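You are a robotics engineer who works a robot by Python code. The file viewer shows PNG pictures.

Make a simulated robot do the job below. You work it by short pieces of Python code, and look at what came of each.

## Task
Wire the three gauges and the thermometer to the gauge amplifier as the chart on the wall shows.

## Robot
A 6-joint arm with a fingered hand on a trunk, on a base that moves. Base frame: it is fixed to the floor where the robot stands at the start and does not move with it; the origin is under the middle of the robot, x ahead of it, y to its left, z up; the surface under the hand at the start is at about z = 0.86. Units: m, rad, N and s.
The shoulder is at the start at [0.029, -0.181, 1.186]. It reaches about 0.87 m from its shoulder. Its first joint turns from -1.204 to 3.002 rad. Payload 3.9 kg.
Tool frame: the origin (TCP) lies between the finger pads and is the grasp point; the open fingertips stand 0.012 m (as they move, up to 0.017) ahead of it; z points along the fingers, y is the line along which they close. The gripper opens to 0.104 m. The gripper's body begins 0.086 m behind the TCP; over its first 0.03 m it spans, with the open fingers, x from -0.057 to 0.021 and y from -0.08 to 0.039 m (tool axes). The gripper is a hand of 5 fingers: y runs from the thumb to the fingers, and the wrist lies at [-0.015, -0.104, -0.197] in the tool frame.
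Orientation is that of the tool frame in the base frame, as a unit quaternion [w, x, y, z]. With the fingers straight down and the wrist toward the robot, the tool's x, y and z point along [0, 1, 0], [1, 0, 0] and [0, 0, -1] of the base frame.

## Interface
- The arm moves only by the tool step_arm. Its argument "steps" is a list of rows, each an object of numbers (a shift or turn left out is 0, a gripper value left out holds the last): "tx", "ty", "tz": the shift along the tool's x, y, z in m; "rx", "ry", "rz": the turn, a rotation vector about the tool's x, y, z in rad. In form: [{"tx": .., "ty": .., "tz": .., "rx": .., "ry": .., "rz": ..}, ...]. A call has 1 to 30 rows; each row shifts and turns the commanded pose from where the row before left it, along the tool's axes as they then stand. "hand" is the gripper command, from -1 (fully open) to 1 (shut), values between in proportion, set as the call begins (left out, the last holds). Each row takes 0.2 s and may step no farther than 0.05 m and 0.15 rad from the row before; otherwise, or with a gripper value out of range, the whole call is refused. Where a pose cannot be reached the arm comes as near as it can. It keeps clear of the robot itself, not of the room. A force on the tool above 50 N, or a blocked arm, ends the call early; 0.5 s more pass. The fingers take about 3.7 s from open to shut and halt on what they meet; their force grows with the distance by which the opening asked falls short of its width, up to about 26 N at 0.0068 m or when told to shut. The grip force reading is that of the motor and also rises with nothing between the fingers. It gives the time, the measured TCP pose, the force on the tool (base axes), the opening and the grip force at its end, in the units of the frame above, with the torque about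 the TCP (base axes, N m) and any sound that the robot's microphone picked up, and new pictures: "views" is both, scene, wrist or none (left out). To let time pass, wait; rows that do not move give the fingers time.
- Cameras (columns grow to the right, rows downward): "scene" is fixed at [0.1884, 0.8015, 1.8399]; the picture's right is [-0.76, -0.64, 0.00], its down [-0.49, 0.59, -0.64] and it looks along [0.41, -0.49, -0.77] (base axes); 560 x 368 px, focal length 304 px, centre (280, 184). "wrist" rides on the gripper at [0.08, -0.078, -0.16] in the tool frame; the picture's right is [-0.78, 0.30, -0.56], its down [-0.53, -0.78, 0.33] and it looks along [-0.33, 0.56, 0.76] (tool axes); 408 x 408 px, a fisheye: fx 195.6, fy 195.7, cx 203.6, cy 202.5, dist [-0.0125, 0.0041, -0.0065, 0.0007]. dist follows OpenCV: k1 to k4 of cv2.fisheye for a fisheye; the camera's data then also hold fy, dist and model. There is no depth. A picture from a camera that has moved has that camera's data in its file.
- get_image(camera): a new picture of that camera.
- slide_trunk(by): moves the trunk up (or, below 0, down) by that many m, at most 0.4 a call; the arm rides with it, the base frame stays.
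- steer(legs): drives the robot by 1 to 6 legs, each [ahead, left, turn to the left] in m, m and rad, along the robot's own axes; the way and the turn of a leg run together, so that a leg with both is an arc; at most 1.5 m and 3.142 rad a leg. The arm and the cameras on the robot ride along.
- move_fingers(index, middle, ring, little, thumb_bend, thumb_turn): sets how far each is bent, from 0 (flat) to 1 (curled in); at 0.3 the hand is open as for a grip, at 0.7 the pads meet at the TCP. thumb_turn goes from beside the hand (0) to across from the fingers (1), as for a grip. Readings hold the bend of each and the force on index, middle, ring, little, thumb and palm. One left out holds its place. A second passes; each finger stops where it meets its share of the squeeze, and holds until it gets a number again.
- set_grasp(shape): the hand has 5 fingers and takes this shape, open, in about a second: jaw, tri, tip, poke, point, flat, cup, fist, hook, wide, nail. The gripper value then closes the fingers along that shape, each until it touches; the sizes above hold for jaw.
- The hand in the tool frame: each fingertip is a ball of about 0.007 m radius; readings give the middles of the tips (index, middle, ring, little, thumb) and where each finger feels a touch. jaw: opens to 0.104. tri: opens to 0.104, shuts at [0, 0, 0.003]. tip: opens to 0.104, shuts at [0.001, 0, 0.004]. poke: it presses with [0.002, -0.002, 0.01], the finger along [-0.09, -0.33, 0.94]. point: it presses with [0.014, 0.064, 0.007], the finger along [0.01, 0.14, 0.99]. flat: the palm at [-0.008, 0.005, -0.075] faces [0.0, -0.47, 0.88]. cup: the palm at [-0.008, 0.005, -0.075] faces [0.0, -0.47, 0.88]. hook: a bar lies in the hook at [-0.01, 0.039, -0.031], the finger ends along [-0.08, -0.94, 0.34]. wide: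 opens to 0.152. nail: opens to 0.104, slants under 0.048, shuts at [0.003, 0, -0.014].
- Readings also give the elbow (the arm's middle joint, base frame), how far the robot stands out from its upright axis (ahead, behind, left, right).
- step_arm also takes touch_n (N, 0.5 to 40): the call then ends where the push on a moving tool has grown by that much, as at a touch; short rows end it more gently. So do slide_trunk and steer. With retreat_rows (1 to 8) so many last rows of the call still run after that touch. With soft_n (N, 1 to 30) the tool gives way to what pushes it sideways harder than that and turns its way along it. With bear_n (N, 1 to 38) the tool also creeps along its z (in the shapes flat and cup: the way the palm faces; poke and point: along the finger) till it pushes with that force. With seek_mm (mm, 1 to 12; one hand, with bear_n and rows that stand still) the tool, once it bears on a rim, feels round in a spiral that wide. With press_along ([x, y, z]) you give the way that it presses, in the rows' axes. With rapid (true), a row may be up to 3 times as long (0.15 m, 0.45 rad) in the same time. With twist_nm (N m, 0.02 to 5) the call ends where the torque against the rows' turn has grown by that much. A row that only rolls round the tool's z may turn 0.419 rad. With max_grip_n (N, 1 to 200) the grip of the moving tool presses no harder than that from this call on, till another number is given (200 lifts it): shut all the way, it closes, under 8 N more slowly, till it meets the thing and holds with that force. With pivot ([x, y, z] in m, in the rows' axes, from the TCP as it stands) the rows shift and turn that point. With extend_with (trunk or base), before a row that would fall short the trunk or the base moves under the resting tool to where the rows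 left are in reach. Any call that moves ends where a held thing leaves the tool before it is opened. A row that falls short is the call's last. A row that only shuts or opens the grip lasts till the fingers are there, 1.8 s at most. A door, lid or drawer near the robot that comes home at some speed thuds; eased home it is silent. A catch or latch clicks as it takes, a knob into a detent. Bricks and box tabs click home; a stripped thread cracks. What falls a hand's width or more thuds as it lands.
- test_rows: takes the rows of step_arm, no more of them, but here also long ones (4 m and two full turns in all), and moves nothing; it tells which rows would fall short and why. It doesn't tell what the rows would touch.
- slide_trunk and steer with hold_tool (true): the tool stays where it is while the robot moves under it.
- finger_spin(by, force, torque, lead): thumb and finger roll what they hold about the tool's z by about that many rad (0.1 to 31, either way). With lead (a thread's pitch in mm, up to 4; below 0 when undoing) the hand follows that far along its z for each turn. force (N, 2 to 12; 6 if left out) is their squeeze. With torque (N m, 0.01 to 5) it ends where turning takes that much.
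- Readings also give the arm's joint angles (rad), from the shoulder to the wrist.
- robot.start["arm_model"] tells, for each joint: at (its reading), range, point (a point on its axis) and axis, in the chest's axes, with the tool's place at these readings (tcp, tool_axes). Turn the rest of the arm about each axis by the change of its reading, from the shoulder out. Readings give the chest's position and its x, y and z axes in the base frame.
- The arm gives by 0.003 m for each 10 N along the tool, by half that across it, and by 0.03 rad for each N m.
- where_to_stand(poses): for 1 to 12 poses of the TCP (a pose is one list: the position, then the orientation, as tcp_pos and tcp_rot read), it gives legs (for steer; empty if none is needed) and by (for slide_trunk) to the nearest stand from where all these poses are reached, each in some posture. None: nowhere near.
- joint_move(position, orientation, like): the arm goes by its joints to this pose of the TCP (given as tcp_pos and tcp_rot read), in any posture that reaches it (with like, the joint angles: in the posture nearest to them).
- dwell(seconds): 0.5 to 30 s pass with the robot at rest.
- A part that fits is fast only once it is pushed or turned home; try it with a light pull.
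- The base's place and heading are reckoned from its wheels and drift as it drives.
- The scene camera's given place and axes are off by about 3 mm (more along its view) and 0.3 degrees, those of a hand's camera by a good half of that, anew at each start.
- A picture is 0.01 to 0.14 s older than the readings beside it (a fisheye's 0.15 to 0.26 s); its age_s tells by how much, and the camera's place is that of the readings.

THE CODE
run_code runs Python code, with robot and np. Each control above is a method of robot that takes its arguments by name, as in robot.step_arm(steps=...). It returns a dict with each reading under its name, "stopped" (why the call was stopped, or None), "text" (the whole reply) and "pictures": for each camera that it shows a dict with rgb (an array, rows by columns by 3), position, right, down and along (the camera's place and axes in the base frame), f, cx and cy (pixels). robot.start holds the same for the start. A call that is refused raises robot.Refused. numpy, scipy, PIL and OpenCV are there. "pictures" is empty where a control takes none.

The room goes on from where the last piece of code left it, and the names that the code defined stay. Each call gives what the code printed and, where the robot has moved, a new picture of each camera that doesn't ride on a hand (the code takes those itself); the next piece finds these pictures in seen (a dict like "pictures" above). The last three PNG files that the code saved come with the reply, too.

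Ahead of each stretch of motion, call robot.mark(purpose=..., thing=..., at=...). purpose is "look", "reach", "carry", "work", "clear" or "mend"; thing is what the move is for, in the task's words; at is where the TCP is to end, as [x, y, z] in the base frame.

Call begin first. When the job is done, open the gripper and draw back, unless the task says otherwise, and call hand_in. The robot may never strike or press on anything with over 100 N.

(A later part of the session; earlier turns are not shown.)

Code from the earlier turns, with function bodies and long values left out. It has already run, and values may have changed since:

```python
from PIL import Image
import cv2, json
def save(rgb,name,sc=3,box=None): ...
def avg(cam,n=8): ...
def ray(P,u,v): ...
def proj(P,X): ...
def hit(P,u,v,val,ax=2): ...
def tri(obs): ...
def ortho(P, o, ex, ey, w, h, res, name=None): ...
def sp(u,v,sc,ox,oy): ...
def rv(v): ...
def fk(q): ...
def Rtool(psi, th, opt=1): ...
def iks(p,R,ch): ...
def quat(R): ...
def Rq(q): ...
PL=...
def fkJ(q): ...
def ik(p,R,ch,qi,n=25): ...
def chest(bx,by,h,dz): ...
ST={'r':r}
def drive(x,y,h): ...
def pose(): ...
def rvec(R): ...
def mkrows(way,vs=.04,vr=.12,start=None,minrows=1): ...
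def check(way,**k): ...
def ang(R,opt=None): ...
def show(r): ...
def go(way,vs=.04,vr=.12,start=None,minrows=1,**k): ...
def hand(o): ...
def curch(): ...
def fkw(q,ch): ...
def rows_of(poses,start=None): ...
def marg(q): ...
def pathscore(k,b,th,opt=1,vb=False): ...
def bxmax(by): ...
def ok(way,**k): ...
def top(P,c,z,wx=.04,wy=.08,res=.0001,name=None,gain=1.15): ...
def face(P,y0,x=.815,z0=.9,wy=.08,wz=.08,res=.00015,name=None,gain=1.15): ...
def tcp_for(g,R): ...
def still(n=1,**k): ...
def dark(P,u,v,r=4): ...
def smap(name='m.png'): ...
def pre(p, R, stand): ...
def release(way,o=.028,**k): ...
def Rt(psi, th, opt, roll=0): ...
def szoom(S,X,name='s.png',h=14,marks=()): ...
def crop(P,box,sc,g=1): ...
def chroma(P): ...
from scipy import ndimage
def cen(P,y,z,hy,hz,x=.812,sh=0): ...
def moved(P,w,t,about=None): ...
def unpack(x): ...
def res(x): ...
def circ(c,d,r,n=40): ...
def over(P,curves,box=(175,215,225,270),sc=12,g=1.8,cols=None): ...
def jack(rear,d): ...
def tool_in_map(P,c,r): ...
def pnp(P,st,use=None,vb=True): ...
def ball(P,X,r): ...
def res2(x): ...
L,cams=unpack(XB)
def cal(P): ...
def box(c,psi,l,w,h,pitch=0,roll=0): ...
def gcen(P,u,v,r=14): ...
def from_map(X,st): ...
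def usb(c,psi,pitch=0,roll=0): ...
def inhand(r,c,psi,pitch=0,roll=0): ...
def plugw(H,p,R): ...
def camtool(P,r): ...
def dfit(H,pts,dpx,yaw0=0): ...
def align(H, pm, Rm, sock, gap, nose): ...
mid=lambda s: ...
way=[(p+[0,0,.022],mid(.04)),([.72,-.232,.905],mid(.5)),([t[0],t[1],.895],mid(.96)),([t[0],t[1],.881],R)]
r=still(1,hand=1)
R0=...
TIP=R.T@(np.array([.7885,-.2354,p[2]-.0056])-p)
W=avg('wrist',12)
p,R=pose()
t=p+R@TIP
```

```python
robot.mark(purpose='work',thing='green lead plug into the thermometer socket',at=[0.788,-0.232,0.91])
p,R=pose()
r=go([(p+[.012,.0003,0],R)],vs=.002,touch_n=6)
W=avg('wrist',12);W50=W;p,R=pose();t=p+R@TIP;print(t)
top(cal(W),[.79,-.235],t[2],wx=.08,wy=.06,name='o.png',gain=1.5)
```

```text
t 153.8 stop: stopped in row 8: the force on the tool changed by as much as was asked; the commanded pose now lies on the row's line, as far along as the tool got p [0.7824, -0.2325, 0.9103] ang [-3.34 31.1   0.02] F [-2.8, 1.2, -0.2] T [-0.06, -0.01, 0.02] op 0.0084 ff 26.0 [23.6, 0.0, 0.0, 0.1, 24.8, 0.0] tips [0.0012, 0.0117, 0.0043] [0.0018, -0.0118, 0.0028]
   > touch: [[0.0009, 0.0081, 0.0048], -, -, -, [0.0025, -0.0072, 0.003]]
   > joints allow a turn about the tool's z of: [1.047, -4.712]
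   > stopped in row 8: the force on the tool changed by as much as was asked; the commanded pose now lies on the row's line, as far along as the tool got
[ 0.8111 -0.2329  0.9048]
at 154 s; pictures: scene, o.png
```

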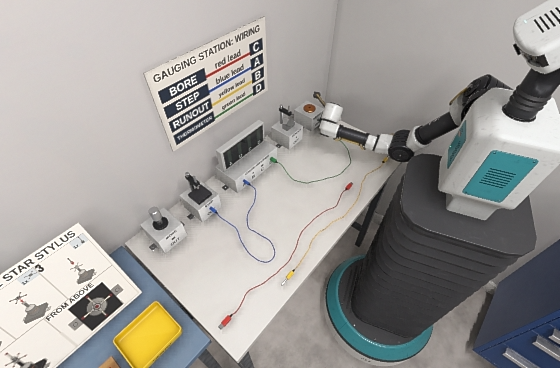

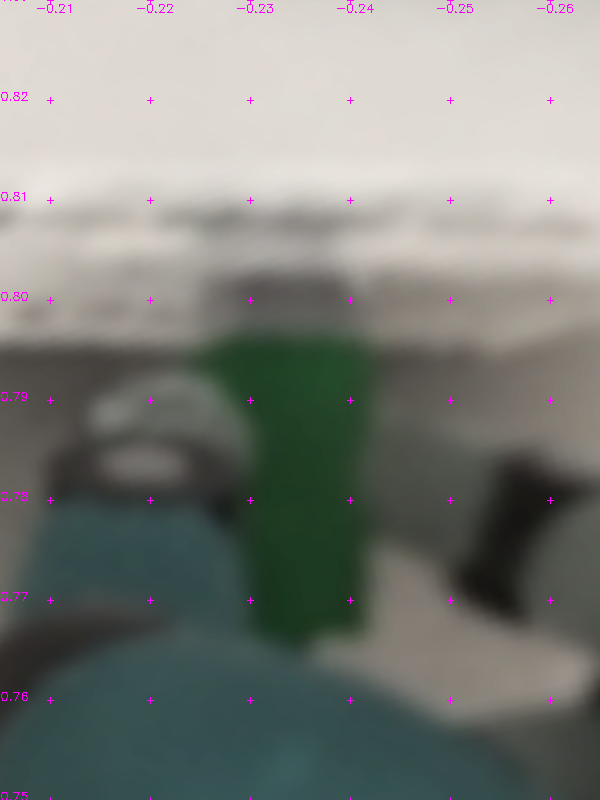

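```python
p,R=pose()
r=go([(p+[.0145,.0012,0],rv([0,0,np.radians(-1)])@R)],vs=.002,touch_n=17)
W=avg('wrist',6);W51=W;p,R=pose();t=p+R@TIP;print(t)
top(cal(W),[.79,-.235],t[2],wx=.08,wy=.06,name='o.png',gain=1.5)
```

```text
t 155.8 stop: None p [0.7901, -0.2313, 0.9099] ang [-4.58 30.91  0.64] F [-13.9, 2.2, 1.5] T [0.0, 0.04, -0.02] op 0.0082 ff 26.0 [25.1, 0.0, 0.0, 0.0, 26.7, 0.0] tips [0.0012, 0.0117, 0.0043] [-0.0002, -0.0109, 0.0015]
   > touch: [[-0.0005, 0.0077, 0.0036], -, -, -, [0.0013, -0.0073, 0.0034]]
   > joints allow a turn about the tool's z of: [1.047, -4.712]
   > heard: snap
[ 0.8187 -0.2324  0.9043]
at 156 s; pictures: scene, o.png
```

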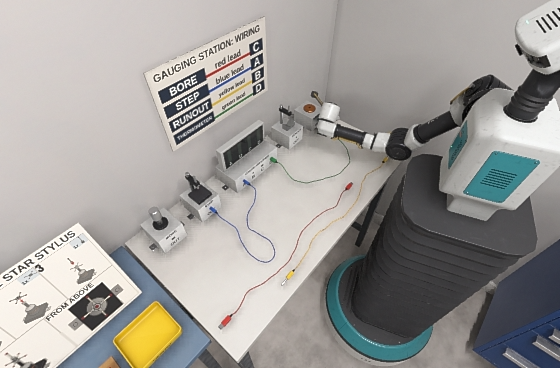

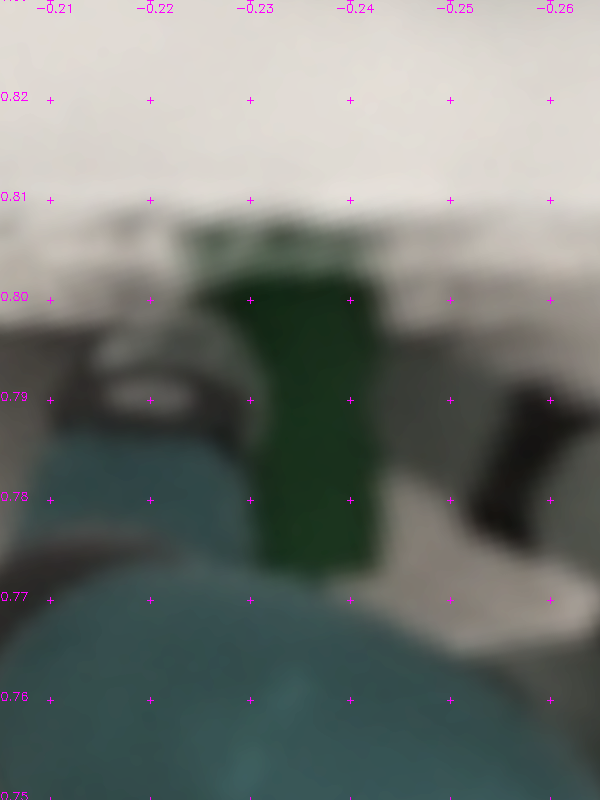

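```python
p,R=pose()
r=go([(p+[-.012,-.0005,0],R)],vs=.0035)
W=avg('wrist',6);top(cal(W),[.79,-.235],.9045,wx=.08,wy=.06,name='o.png',gain=1.5);S=smap()
PL['redR']=([.478,.0],-91,.166)
def bxmax(by): return min(.142,.402-np.sqrt(max(0,.31**2-max(0,abs(.71-by)-.02)**2)),.397-np.sqrt(max(0,.31**2-(-.28-by)**2)))
for th in (31,22):
  for h in (-.3,-.2,-.1,0,.1):
    print(th,h,[(round(float(by),2),round(float(pathscore('redR',(bxmax(by)+(.015 if by<.46 else 0),by,h,.15),th,1)),2)) for by in np.arange(.3,.7,.05)])
```

```text
t 156.9 stop: None p [0.7875, -0.2317, 0.9086] ang [-4.63 31.26  0.37] F [3.3, 1.3, 0.6] T [-0.02, 0.02, 0.1] op 0.0081 ff 25.9 [24.1, 0.0, 0.0, 0.0, 24.6, 0.0] tips [0.0012, 0.0117, 0.0043] [0.0027, -0.0108, 0.0035]
   > touch: [[0.0009, 0.0081, 0.0034], -, -, -, [0.0026, -0.0068, 0.0032]]
   > joints allow a turn about the tool's z of: [1.047, -4.712]
31 -0.3 [(0.3, -1.0), (0.35, -1.0), (0.4, -1.0), (0.45, -1.0), (0.5, -1.0), (0.55, -1.0), (0.6, -1.0), (0.65, -1.0)]
31 -0.2 [(0.3, -1.0), (0.35, -1.0), (0.4, -1.0), (0.45, -1.0), (0.5, -1.0), (0.55, -1.0), (0.6, -1.0), (0.65, -1.0)]
31 -0.1 [(0.3, -1.0), (0.35, -0.25), (0.4, -0.22), (0.45, -0.18), (0.5, -1.0), (0.55, -1.0), (0.6, -1.0), (0.65, -1.0)]
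31 0 [(0.3, -0.33), (0.35, -0.32), (0.4, -0.3), (0.45, -0.26), (0.5, -0.17), (0.55, -1.0), (0.6, -1.0), (0.65, -1.0)]
31 0.1 [(0.3, -0.4), (0.35, -0.39), (0.4, -0.37), (0.45, -0.32), (0.5, -0.23), (0.55, -0.1), (0.6, -1.0), (0.65, -1.0)]
22 -0.3 [(0.3, -1.0), (0.35, -1.0), (0.4, -1.0), (0.45, -1.0), (0.5, -1.0), (0.55, -1.0), (0.6, -1.0), (0.65, -1.0)]
22 -0.2 [(0.3, -1.0), (0.35, -1.0), (0.4, -1.0), (0.45, -1.0), (0.5, -1.0), (0.55, -1.0), (0.6, -1.0), (0.65, -1.0)]
22 -0.1 [(0.3, -1.0), (0.35, -1.0), (0.4, -1.0), (0.45, -1.0), (0.5, -1.0), (0.55, -1.0), (0.6, -1.0), (0.65, -1.0)]
22 0 [(0.3, -1.0), (0.35, -0.39), (0.4, -0.36), (0.45, -0.31), (0.5, -0.22), (0.55, -1.0), (0.6, -1.0), (0.65, -1.0)]
22 0.1 [(0.3, -0.47), (0.35, -0.46), (0.4, -0.42), (0.45, -0.37), (0.5, -0.26), (0.55, -1.0), (0.6, -1.0), (0.65, -1.0)]
at 157 s; pictures: scene, o.png, m.png
```

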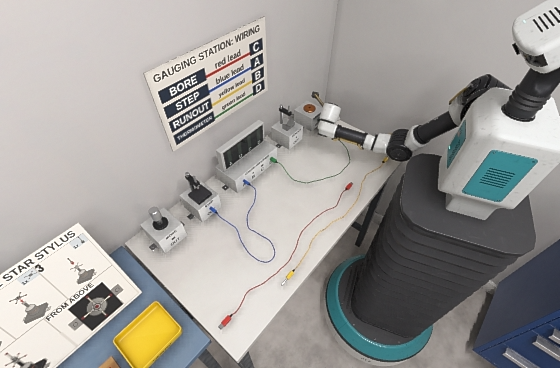

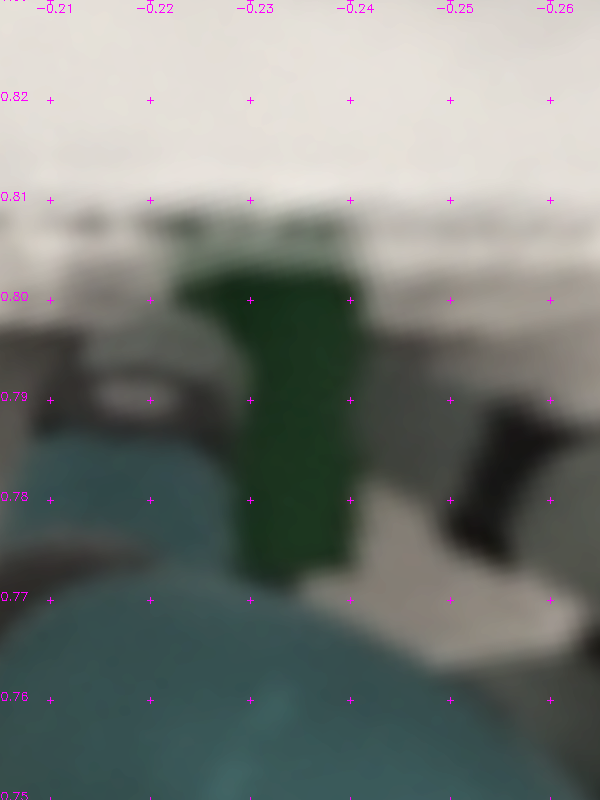

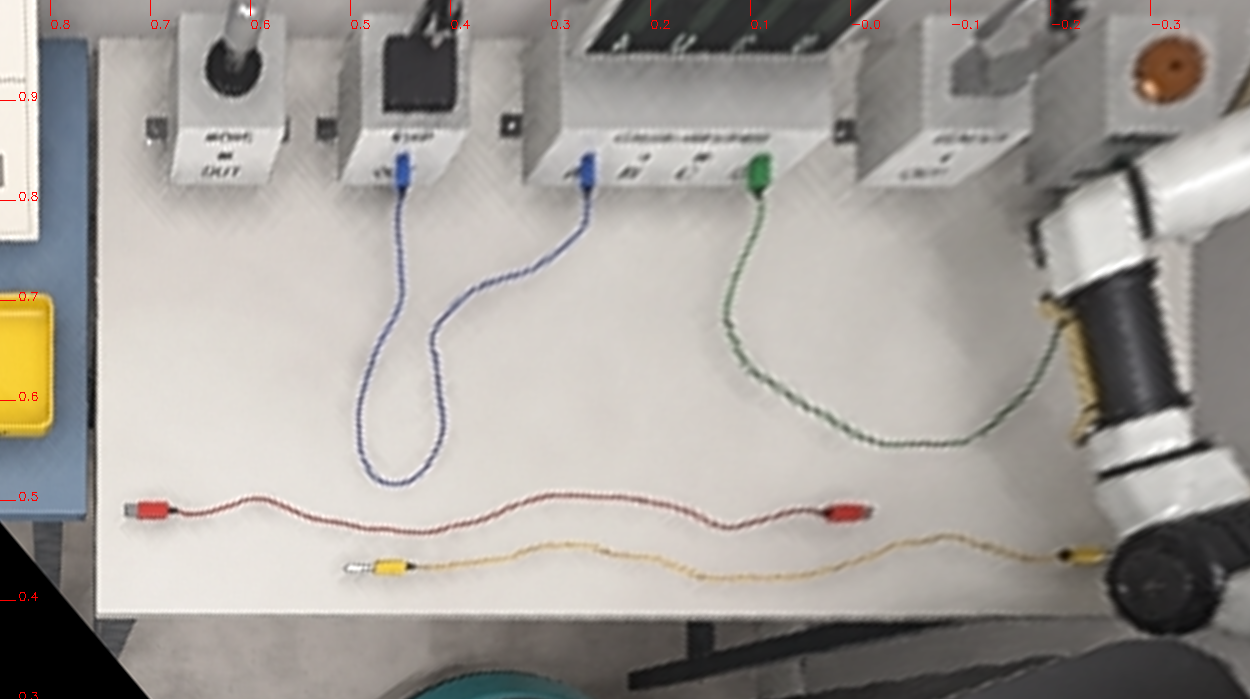

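```python
def pickscore(p,psi,b,th=31,opt=1,vb=False):
    ch=chest(*b);q=[.3,.5,0,1.3,-.4,-1.3,2.0];m=9
    for x,s in [([b[0]+.55*np.cos(b[2]-.5),b[1]+.55*np.sin(b[2]-.5),.95],np.degrees(b[2])-20),([*p,.93],psi+20),([*p,.92],psi),([*p,.87],psi)]:
        q,e,P=ik(x,Rtool(s,th,opt),ch,q,30)
        if e>1e-3:return -1
        m=min(m,marg(q),(P[2][2]-.95)*4)
        if vb:print(q.round(2),P[2].round(2))
    return m
for h in (-.5,-.4,-.3,-.2,-.1):
    print(h,[(round(float(by),2),round(float(pickscore([.478,0],-91,(min(.135,bxmax(by)),by,h,.15))),2)) for by in np.arange(.3,.66,.05)])
PL['redR']=([.68,.15],-25,.168);PL['yelL']=([.43,.455],89,.224);PL['redL']=([.49,.69],89,.625)
for k in ('redR','yelL'):
  for h in (.2,.3,.4):
    print(k,h,[(round(float(by),2),round(float(pathscore(k,(bxmax(by),by,h,.15),31,1)),2)) for by in np.arange(.4,.66,.05)])
```

```text
-0.5 [(0.3, -0.45), (0.35, -0.34), (0.4, -1.0), (0.45, -1.0), (0.5, -1.0), (0.55, -1.0), (0.6, -1.0), (0.65, -1.0)]
-0.4 [(0.3, -0.37), (0.35, -0.26), (0.4, -0.14), (0.45, -0.12), (0.5, -1.0), (0.55, -1.0), (0.6, -1.0), (0.65, -1.0)]
-0.3 [(0.3, -0.3), (0.35, -0.18), (0.4, -0.12), (0.45, -0.12), (0.5, -0.12), (0.55, -1.0), (0.6, -1.0), (0.65, -1.0)]
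-0.2 [(0.3, -0.21), (0.35, -0.19), (0.4, -0.16), (0.45, -0.12), (0.5, -0.12), (0.55, -1.0), (0.6, -1.0), (0.65, -1.0)]
-0.1 [(0.3, -0.27), (0.35, -0.26), (0.4, -0.23), (0.45, -0.19), (0.5, -0.12), (0.55, -0.12), (0.6, -1.0), (0.65, -1.0)]
redR 0.2 [(0.4, 0.1), (0.45, 0.21), (0.5, 0.31), (0.55, 0.29), (0.6, -0.01), (0.65, -1.0)]
redR 0.3 [(0.4, 0.2), (0.45, 0.3), (0.5, 0.31), (0.55, 0.37), (0.6, 0.18), (0.65, -1.0)]
redR 0.4 [(0.4, 0.21), (0.45, 0.22), (0.5, 0.25), (0.55, 0.33), (0.6, 0.33), (0.65, 0.08)]
yelL 0.2 [(0.4, -0.99), (0.45, -0.73), (0.5, -0.41), (0.55, -0.03), (0.6, 0.12), (0.65, -1.0)]
yelL 0.3 [(0.4, -0.92), (0.45, -0.65), (0.5, -0.33), (0.55, 0.05), (0.6, 0.17), (0.65, 0.09)]
yelL 0.4 [(0.4, -0.86), (0.45, -0.58), (0.5, -0.26), (0.55, 0.1), (0.6, 0.19), (0.65, -1.0)]
at 157 s; pictures: none, as the robot has not moved
```

```python
def pickscore(p,psi,b,th=31,opt=1,vb=False):
    ch=chest(*b);q=[.3,.7,0,1.2,-.2,-1.8,2.9];m=9
    for x,s in [([*p,.92],psi),([*p,.87],psi)]:
        q,e,P=ik(x,Rtool(s,th,opt),ch,q,40)
        if e>1e-3:return -1
        m=min(m,marg(q),(P[2][2]-.95)*4)
        if vb:print(q.round(2),P[2].round(2))
    return m
for h in (-.5,-.4,-.3,-.2,-.1,0,.1):
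    print(h,[(round(float(by),2),round(float(pickscore([.478,0],-91,(min(.135,bxmax(by)),by,h,.15))),2)) for by in np.arange(.4,.76,.05)])
pickscore([.478,0],-91,(.125,.55,-.3,.15),vb=True)
```

```text
-0.5 [(0.4, -1.0), (0.45, -1.0), (0.5, -1.0), (0.55, -1.0), (0.6, -1.0), (0.65, -1.0), (0.7, -1.0), (0.75, -1.0)]
-0.4 [(0.4, -0.1), (0.45, -0.09), (0.5, -1.0), (0.55, -1.0), (0.6, -1.0), (0.65, -1.0), (0.7, -1.0), (0.75, -1.0)]
-0.3 [(0.4, -0.1), (0.45, -0.05), (0.5, -0.04), (0.55, -1.0), (0.6, -1.0), (0.65, -1.0), (0.7, -1.0), (0.75, -1.0)]
-0.2 [(0.4, -0.16), (0.45, -0.12), (0.5, -0.05), (0.55, -1.0), (0.6, -1.0), (0.65, -1.0), (0.7, -1.0), (0.75, -1.0)]
-0.1 [(0.4, -0.23), (0.45, -0.19), (0.5, -0.12), (0.55, -0.01), (0.6, -1.0), (0.65, -1.0), (0.7, -1.0), (0.75, -1.0)]
0 [(0.4, -0.31), (0.45, -0.26), (0.5, -0.19), (0.55, -0.08), (0.6, -1.0), (0.65, -1.0), (0.7, -1.0), (0.75, -1.0)]
0.1 [(0.4, -0.38), (0.45, -0.33), (0.5, -0.26), (0.55, -0.15), (0.6, -0.02), (0.65, -1.0), (0.7, -1.0), (0.75, -1.0)]
[ 0.83  0.08  0.    0.52 -0.61 -1.84  2.95] [0.33 0.27 1.14]
at 157 s; pictures: none, as the robot has not moved
```

```python
PL['redR']=([.478,.0],-91,.168)
for h in (.2,.3,.4,.5):
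    print(h,[(round(float(by),2),round(float(pathscore('redR',(.125,by,h,.15),42,-1)),2)) for by in np.arange(.24,.48,.03)])
```

```text
0.2 [(0.24, -0.32), (0.27, -0.19), (0.3, -0.06), (0.33, 0.08), (0.36, 0.21), (0.39, 0.34), (0.42, 0.47), (0.45, 0.42)]
0.3 [(0.24, -0.23), (0.27, -0.09), (0.3, 0.05), (0.33, 0.18), (0.36, 0.32), (0.39, 0.42), (0.42, 0.32), (0.45, 0.15)]
0.4 [(0.24, -0.13), (0.27, 0.01), (0.3, 0.14), (0.33, 0.28), (0.36, 0.37), (0.39, 0.25), (0.42, 0.01), (0.45, -1.0)]
0.5 [(0.24, -0.03), (0.27, 0.1), (0.3, 0.23), (0.33, 0.34), (0.36, 0.2), (0.39, -1.0), (0.42, -1.0), (0.45, -1.0)]
at 157 s; pictures: none, as the robot has not moved
```

```python
stand=(.125,.38,.32)
p,R=pose();a,b=pre([.475,.03,.945],Rtool(-91,42,-1),stand);print(a)
way=[(p+[-.025,0,.04],R),(a,b)]
if ok(way):
    robot.mark(purpose='clear',thing='green lead plug in the thermometer',at=[float(x) for x in a])
    still(1,hand=hand(.03));ST['opt']=-1
    go(way)
    robot.mark(purpose='reach',thing='red lead, right plug',at=[0.478,0.0,0.871])
    r=drive(*stand);show(r);print(r['robot x, y, heading'])
    W=avg('wrist',12);W52=W;save(W['rgb'],'w2.png',2.5);top(cal(W),[.478,0],.8658,wx=.07,wy=.11,name='o.png',gain=1.3);S=smap()
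```

```text
[ 0.4896 -0.3225  0.945 ]
every row is in reach
t 158.3 stop: None p [0.7846, -0.2318, 0.9095] ang [-4.85 31.01  0.32] F [0.5, 0.5, -0.7] T [0.0, -0.01, 0.02] op 0.0318 ff 0.1 [0.0, 0.0, 0.0, 0.1, 0.0, 0.0] tips [-0.0003, 0.0233, 0.0048] [0.0007, -0.0233, 0.0031]
   > mean force: [1.32, 0.23, 0.28]
   > joints allow a turn about the tool's z of: [1.047, -4.712]
t 162.6 stop: None p [0.4877, -0.3233, 0.9458] ang [-90.44  41.77  -0.01] F [-1.0, 0.1, 0.0] T [-0.01, 0.01, -0.01] op 0.0321 ff 0.1 [0.0, 0.0, 0.0, 0.0, 0.1, 0.0] tips [-0.0003, 0.0233, 0.0048] [0.0007, -0.0233, 0.0031]
   > joints allow a turn about the tool's z of: [1.745, -0.349]
t 165.7 stop: None p [0.4695, 0.0343, 0.9444] ang [-90.77  41.84   0.03] F [0.0, -0.6, -0.3] T [-0.02, -0.03, 0.02] op 0.0321 ff 0.0 [0.1, 0.0, 0.0, 0.0, 0.0, 0.1] tips [-0.0003, 0.0233, 0.0048] [0.0007, -0.0233, 0.0031]
[0.119, 0.3941, 0.318]
at 166 s; pictures: scene, w2.png, o.png, m.png
```

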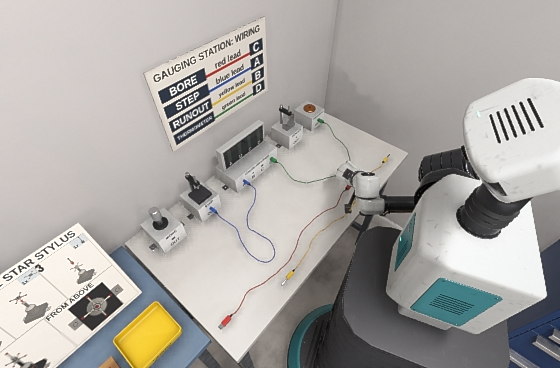

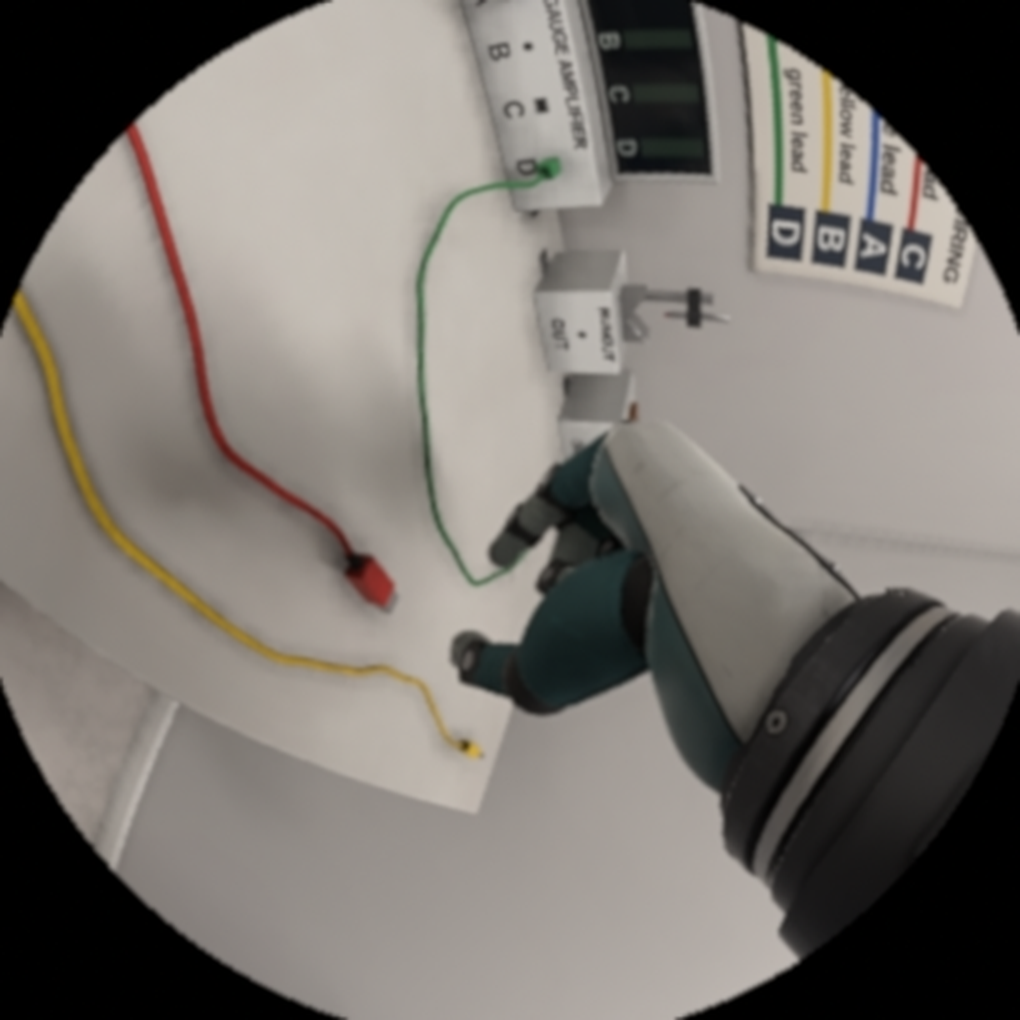

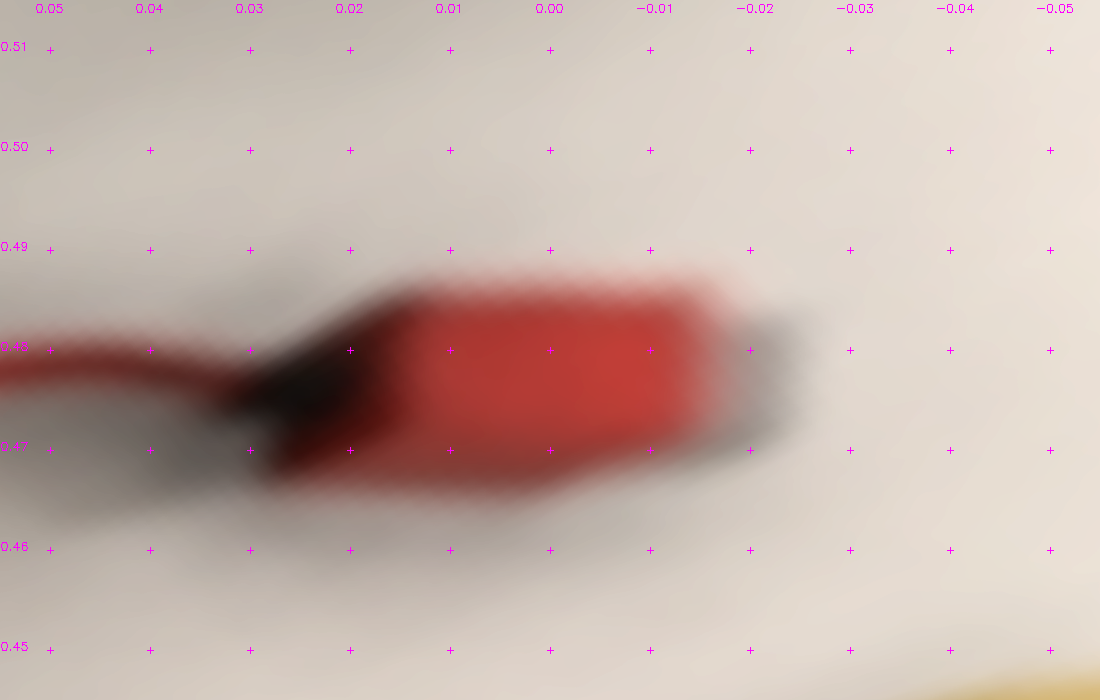

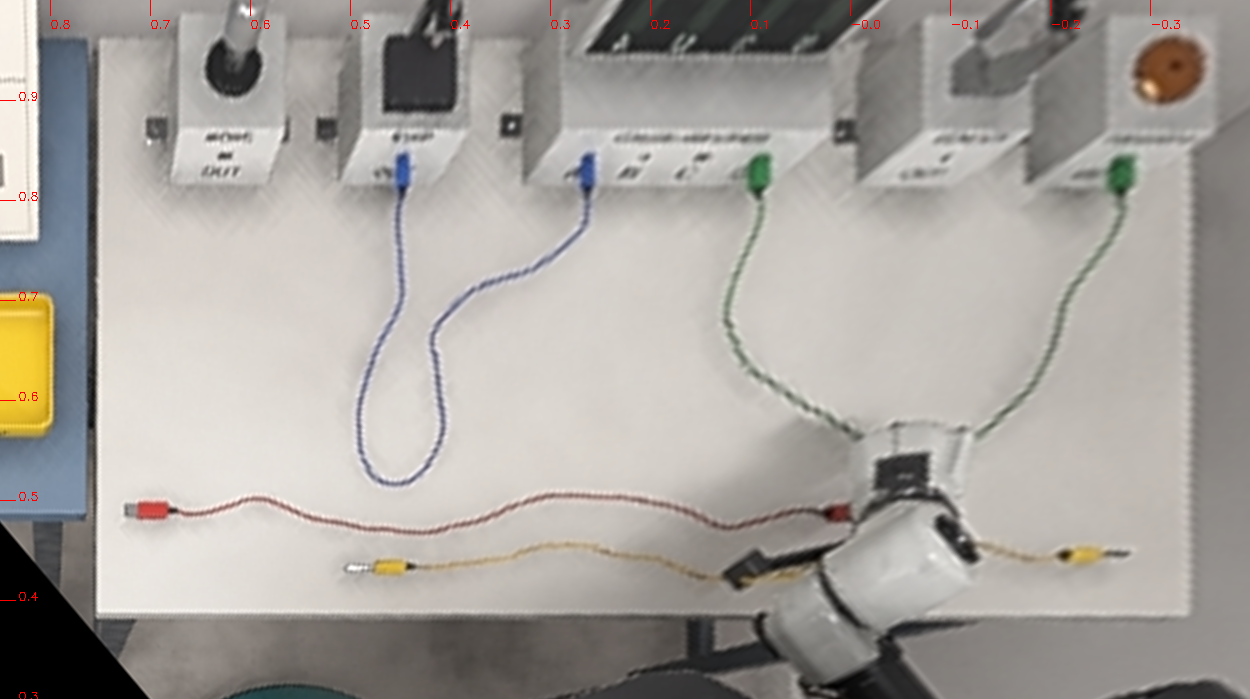

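```python
c52,s4=pnp(W52,[0,.003,.015,.01],use=['sRUN','oRUN','sB','lB','sC','lC']);ST4=[*s4,.002];print(s4,from_map(L['sC'],ST4))
R=Rt(-91,42,-1)
t=tcp_for([.4765,.0072,0],R)
way=[([t[0]-.002,t[1]+.008,.90],R),([t[0],t[1],.880],R)]
if ok(way+[([t[0],t[1],.868],R)]):
    go(way,vs=.025)
    W=avg('wrist',12);W53=W;top(cal(W),[.478,0],.8658,wx=.07,wy=.11,name='o.png',gain=1.4)
    p,R=pose();print([p+R@np.array(ST['r']['fingertips'][i]) for i in (0,4)])
```

```text
pnp ['sRUN', 'oRUN', 'sB', 'lB', 'sC', 'lC'] 2.2 [-0.0015 -0.0029  0.0002  0.      0.      0.0006  0.0005  0.0037  0.0017]
[0.0005 0.0067 0.0167] [0.8093 0.1683 0.9044]
every row is in reach
t 167.7 stop: None p [0.478, 0.0094, 0.8803] ang [-90.77  41.84   0.03] F [-0.7, 0.1, 0.0] T [-0.01, -0.04, -0.01] op 0.0321 ff 0.0 [0.0, 0.0, 0.0, 0.1, 0.0, 0.0] tips [-0.0003, 0.0233, 0.0048] [0.0007, -0.0233, 0.0031]
   > joints allow a turn about the tool's z of: [1.92, -0.873]
[array([0.5013, 0.0057, 0.8769]), array([0.4547, 0.0082, 0.8775])]
at 168 s; pictures: scene, o.png
```

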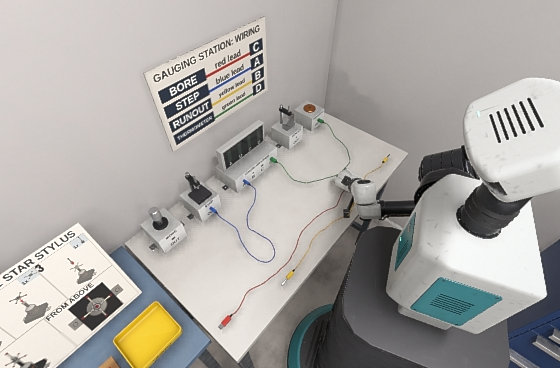

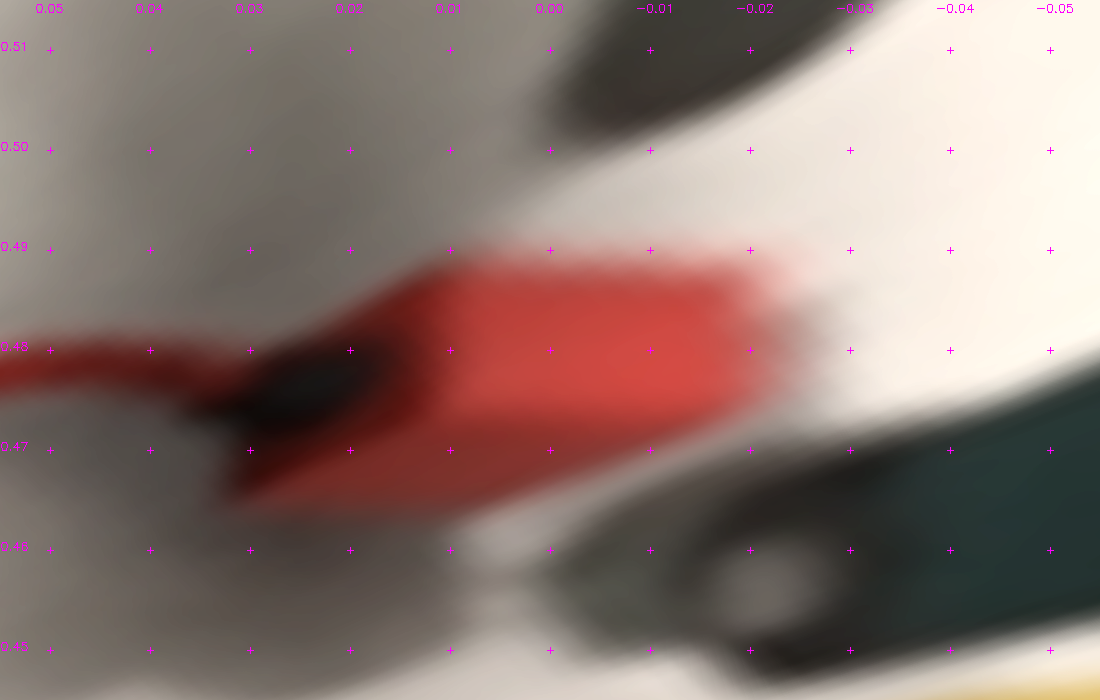

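```python
p,R=pose()
r=go([(p+[-.0015,-.002,-.0108],R)],vs=.0028,touch_n=6)
if r['force'][2]<1.5 and not r['stopped']:
    p,R=pose();r=go([(p+[0,0,-.002],R)],vs=.002,touch_n=4)
r=still(1,hand=1)
W=avg('wrist',12);W54=W;r54=r;top(cal(W),[.478,0],.8658,wx=.07,wy=.11,name='o.png',gain=1.4)
```

```text
t 169.5 stop: None p [0.4786, 0.0099, 0.8701] ang [-90.65  41.84   0.34] F [1.5, -0.1, 4.6] T [-0.01, -0.06, 0.01] op 0.0269 ff 4.9 [3.8, 0.0, 0.1, 0.0, 0.6, 0.1] tips [-0.0001, 0.0154, 0.0015] [0.0, -0.0145, -0.0001]
   > touch: [[0.0031, 0.0167, 0.0114], -, -, -, [0.0027, -0.0139, 0.0088]]
   > joints allow a turn about the tool's z of: [1.92, -2.094]
t 170.5 stop: None p [0.4784, 0.0103, 0.8703] ang [-90.65  41.84   0.34] F [1.7, -0.6, 4.5] T [-0.03, -0.07, -0.01] op 0.0165 ff 26.5 [24.2, 0.0, 0.0, 0.0, 20.0, 0.0] tips [0.0005, 0.0114, 0.0033] [0.0003, -0.0111, 0.0003]
   > mean force: [1.16, -0.06, 5.06]
   > touch: [[0.0001, 0.0085, 0.0036], -, -, -, [-0.0005, -0.0061, 0.0007]]
   > joints allow a turn about the tool's z of: [1.92, -2.094]
at 171 s; pictures: scene, o.png
```

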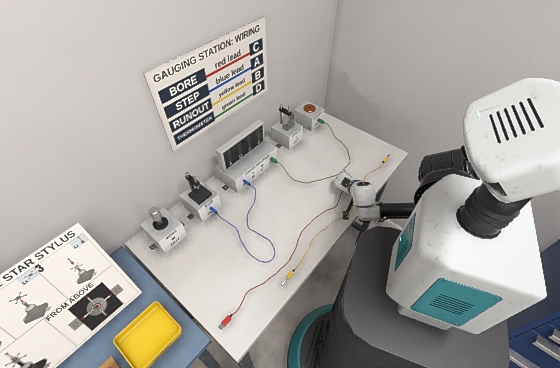

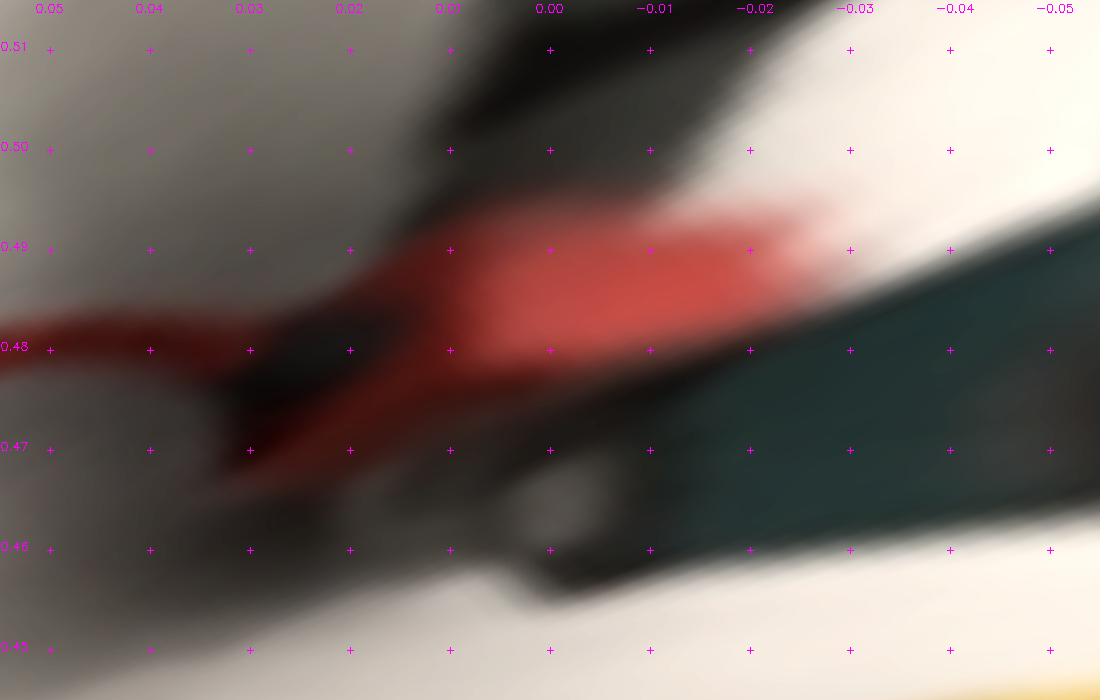

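```python
robot.mark(purpose='mend',thing='red lead, right plug',at=[0.479,0.005,0.872])
p,R=pose()
rows,_=mkrows([(p+[0,0,.0025],R),(p+[.001,-.0035,.0025],R)],vs=.003)
r=robot.step_arm(steps=[{'tx':0.}]*4+rows,hand=hand(.026));ST['r']=r;show(r)
W=avg('wrist',12);top(cal(W),[.478,0],.8658,wx=.07,wy=.11,name='o.png',gain=1.4)
p,R=pose();print([p+R@np.array(ST['r']['fingertips'][i]) for i in (0,4)])
```

```text
t 173.5 stop: None p [0.4776, 0.0045, 0.871] ang [-91.2   42.02   0.03] F [0.6, 0.4, 1.2] T [0.0, 0.0, 0.03] op 0.026 ff 0.1 [0.0, 0.0, 0.0, 0.0, 0.0, 0.0] tips [0.0002, 0.0196, 0.0038] [-0.0013, -0.0204, 0.0019]
   > joints allow a turn about the tool's z of: [1.92, -1.92]
[array([0.4971, 0.0017, 0.8681]), array([0.4572, 0.0027, 0.8704])]
at 173 s; pictures: scene, o.png
```

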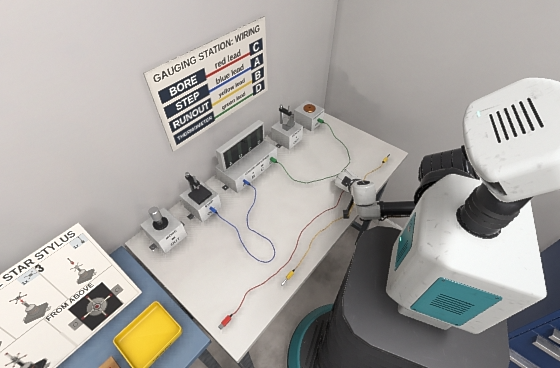

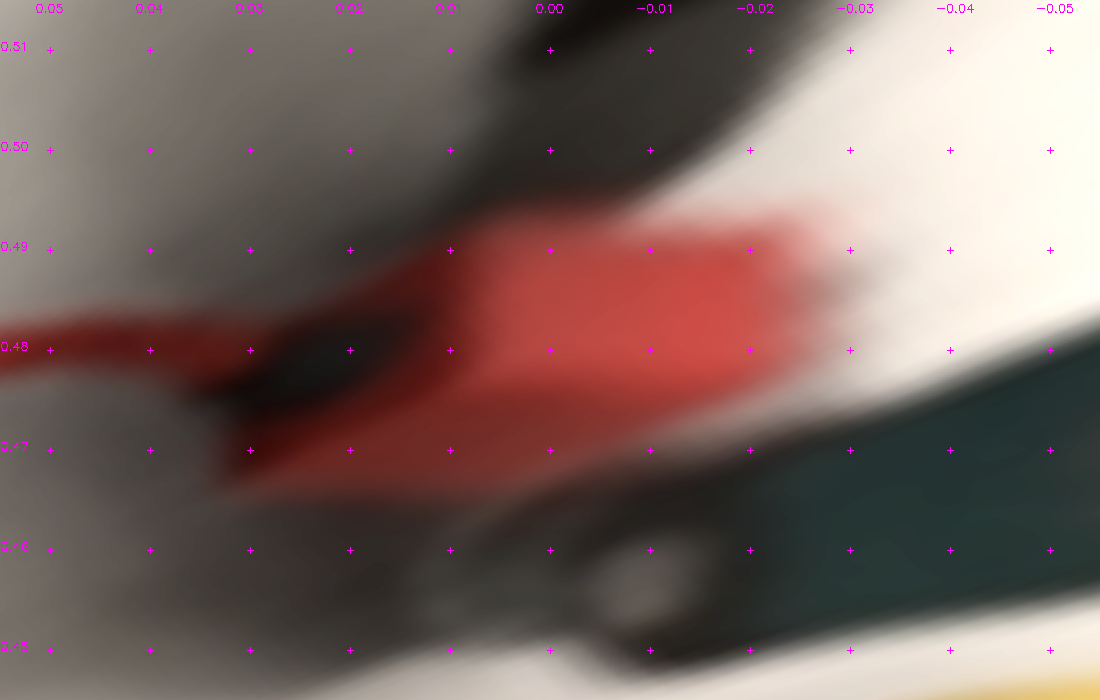

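```python
r=still(1,hand=1)
W=avg('wrist',12);W54=W;r54=r;top(cal(W),[.478,0],.8658,wx=.07,wy=.11,name='o.png',gain=1.4)
p,R=pose();tc=np.array([r['touch'][0],r['touch'][4]]).mean(0);print(p+R@tc)
```

```text
t 174.8 stop: None p [0.4776, 0.0045, 0.8714] ang [-91.17  42.1    0.1 ] F [0.0, 0.1, 1.9] T [0.0, 0.0, -0.02] op 0.0099 ff 11.8 [12.2, 0.0, 0.0, 0.1, 10.9, 0.0] tips [0.0014, 0.01, 0.0042] [0.0, -0.0142, 0.0033]
   > mean force: [-0.05, -0.01, 0.41]
   > touch: [[0.0008, 0.0067, 0.0054], -, -, -, [0.0, -0.0078, 0.0036]]
   > joints allow a turn about the tool's z of: [1.92, -1.92]
[0.477  0.0018 0.8678]
at 175 s; pictures: scene, o.png
```

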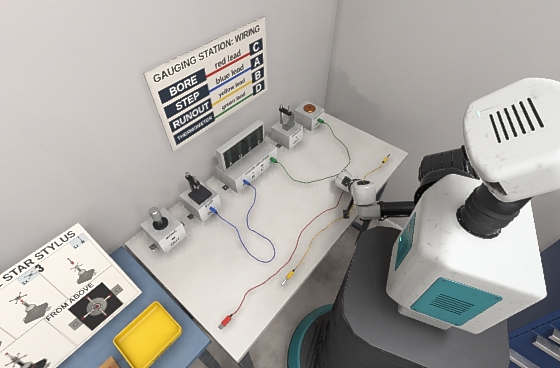

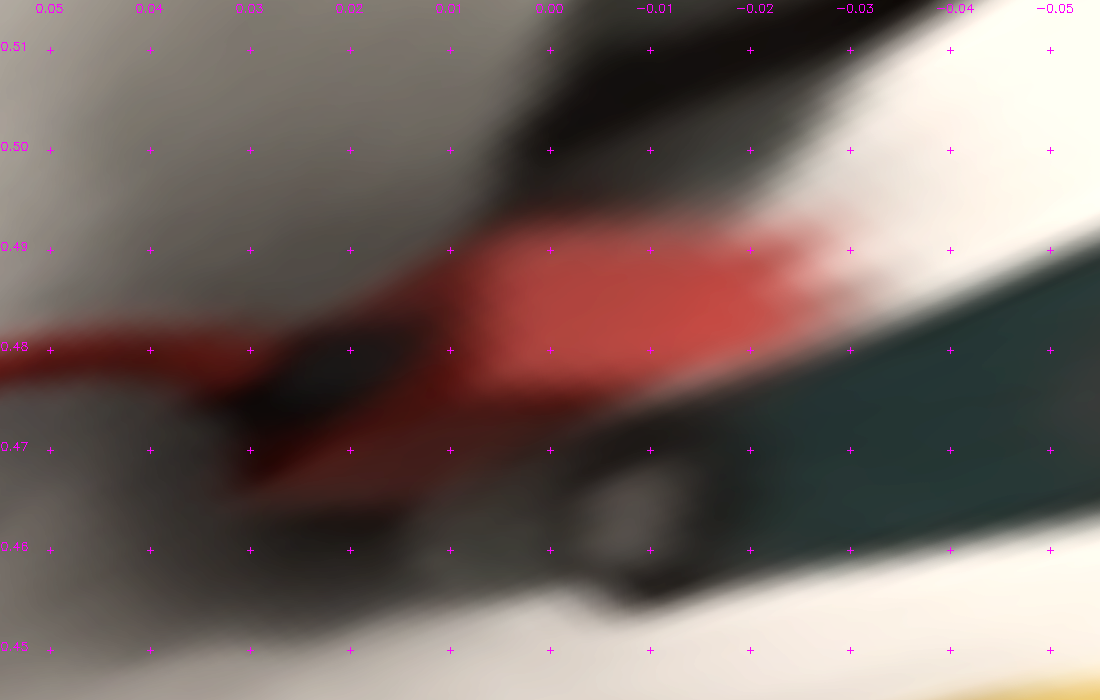

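```python
H=inhand(r54,[.479,.0015,.8658],-92.2);TIP=H[0]+H[1]@[.028,0,0];print(TIP)
sk=from_map(L['sC'],ST4)
R=Rt(0,42,-1);tg=sk+[-.014,.002,.0005]-R@TIP
way=[([.485,.008,.91],Rt(-86,42,-1)),([.60,.09,.94],Rt(-40,42,-1)),([.72,.163,.922],Rt(-4,42,-1)),(tg,R)]
def faceoff(c,y0,y1,z0,z1,ref):
    ims=[]
    for P,m in ((c,0),(ref,.006)):
        res=.0002;ii,jj=np.meshgrid(np.arange(y1+m,y0-m-1e-9,-res),np.arange(z1+m,z0-m-1e-9,-res));uv=proj(P,np.stack([np.full(ii.shape,.812),ii,jj],-1)).astype(np.float32)
        g=np.log(cv2.remap(P['rgbf'].mean(2).astype(np.float32),uv[...,0],uv[...,1],cv2.INTER_CUBIC).clip(5));ims.append(ndimage.gaussian_filter(g,3)-ndimage.gaussian_filter(g,20))
    M=cv2.matchTemplate(ims[1],ims[0],cv2.TM_CCOEFF_NORMED);j,i=np.unravel_index(M.argmax(),M.shape)
    return np.array([0,(i-30)*res,(j-30)*res]),M.max()
if ok(way,vs=.03):
    robot.mark(purpose='carry',thing='red lead plug to amplifier socket C',at=[0.795,0.169,0.91])
    go(way,vs=.03)
    W=avg('wrist',12);W55=W;r55=ST['r']
    c,_=pnp(W,ST4);pm,Rm=tool_in_map(W,c,ST['r']);print(pm,ang(Rm),pm+Rm@TIP-L['sC'])
    b=(172,215,217,260)
    Image.fromarray(np.vstack([np.hstack([over(cal(P),usb(*plugw(H,np.array(r_['tcp_pos']),Rq(r_['tcp_rot']))),box=b,sc=12,g=1.8),over(P,[],box=b,sc=12,g=1.8)]) for P,r_ in ((W54,r54),(W55,r55))])).save('w.png')
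    Image.fromarray(np.vstack([face(P,.16,.812,wy=.18,wz=.09,res=.00017,gain=1.3) for P in (c,cams['W23'])])).save('f.png')
    save(W['rgb'],'w2.png',2)
```

```text
[-0.0192  0.001   0.0249]
every row is in reach
t 179.5 stop: None p [0.7663, 0.1728, 0.9105] ang [ 0.19 41.84  0.17] F [0.1, 0.9, 0.1] T [0.01, -0.04, -0.02] op 0.0093 ff 11.9 [10.4, 0.0, 0.0, 0.1, 10.4, 0.0] tips [0.0014, 0.01, 0.0042] [0.0004, -0.0142, 0.0022]
   > touch: [[0.0016, 0.0061, 0.0041], -, -, -, [0.0006, -0.0071, 0.0034]]
   > joints allow a turn about the tool's z of: [1.047, -1.571]
Traceback (most recent call last):
  File "code100", line 17, in <module>
    c,_=pnp(W,ST4);pm,Rm=tool_in_map(W,c,ST['r']);print(pm,ang(Rm),pm+Rm@TIP-L['sC'])
        ~~~^^^^^^^
  File "code53", line 21, in pnp
    so=least_squares(f,e,x_scale=.001,loss='soft_l1');e=so.x
  File "code53", line 20, in <lambda>
    f=lambda e:np.r_[np.concatenate([(proj(cam(e),L[n])-u)/.12 for n,u in ob.items()]),e/[.003,.003,.003,.001,.001,.001,sg,sg,sg*2]]
                     ~~~~~~~~~~~~~~^^^^^^^^^^^^^^^^^^^^^^^^^^^^^^^^^^^^^^^^^^^^^^^^^^^
ValueError: need at least one array to concatenate
at 180 s; pictures: scene
```

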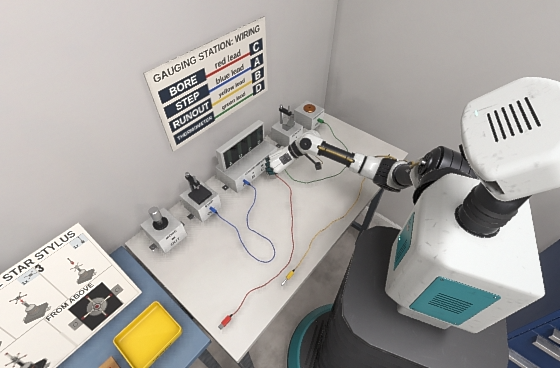

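```python
def tomap(P,st): return moved(cal(P),[0,0,st[2]],np.array([st[0],st[1],0]),[.812,.3,0])
c=tomap(W,ST4);pm,Rm=tool_in_map(W,c,ST['r']);print(pm,ang(Rm),pm+Rm@TIP-L['sC'])
b=(172,215,217,260)
Image.fromarray(np.vstack([np.hstack([over(cal(P),usb(*plugw(H,np.array(r_['tcp_pos']),Rq(r_['tcp_rot']))),box=b,sc=12,g=1.8),over(P,[],box=b,sc=12,g=1.8)]) for P,r_ in ((W54,r54),(W55,r55))])).save('w.png')
Image.fromarray(np.vstack([face(P,.16,.812,wy=.18,wz=.09,res=.00017,gain=1.3) for P in (c,cams['W23'])])).save('f.png')
save(W['rgb'],'w2.png',2.5)
```

```text
[0.7689 0.1787 0.9105] [ 1.15 41.84  0.17] [-0.0122  0.0054  0.0004]
at 180 s; pictures: w.png, f.png, w2.png
```

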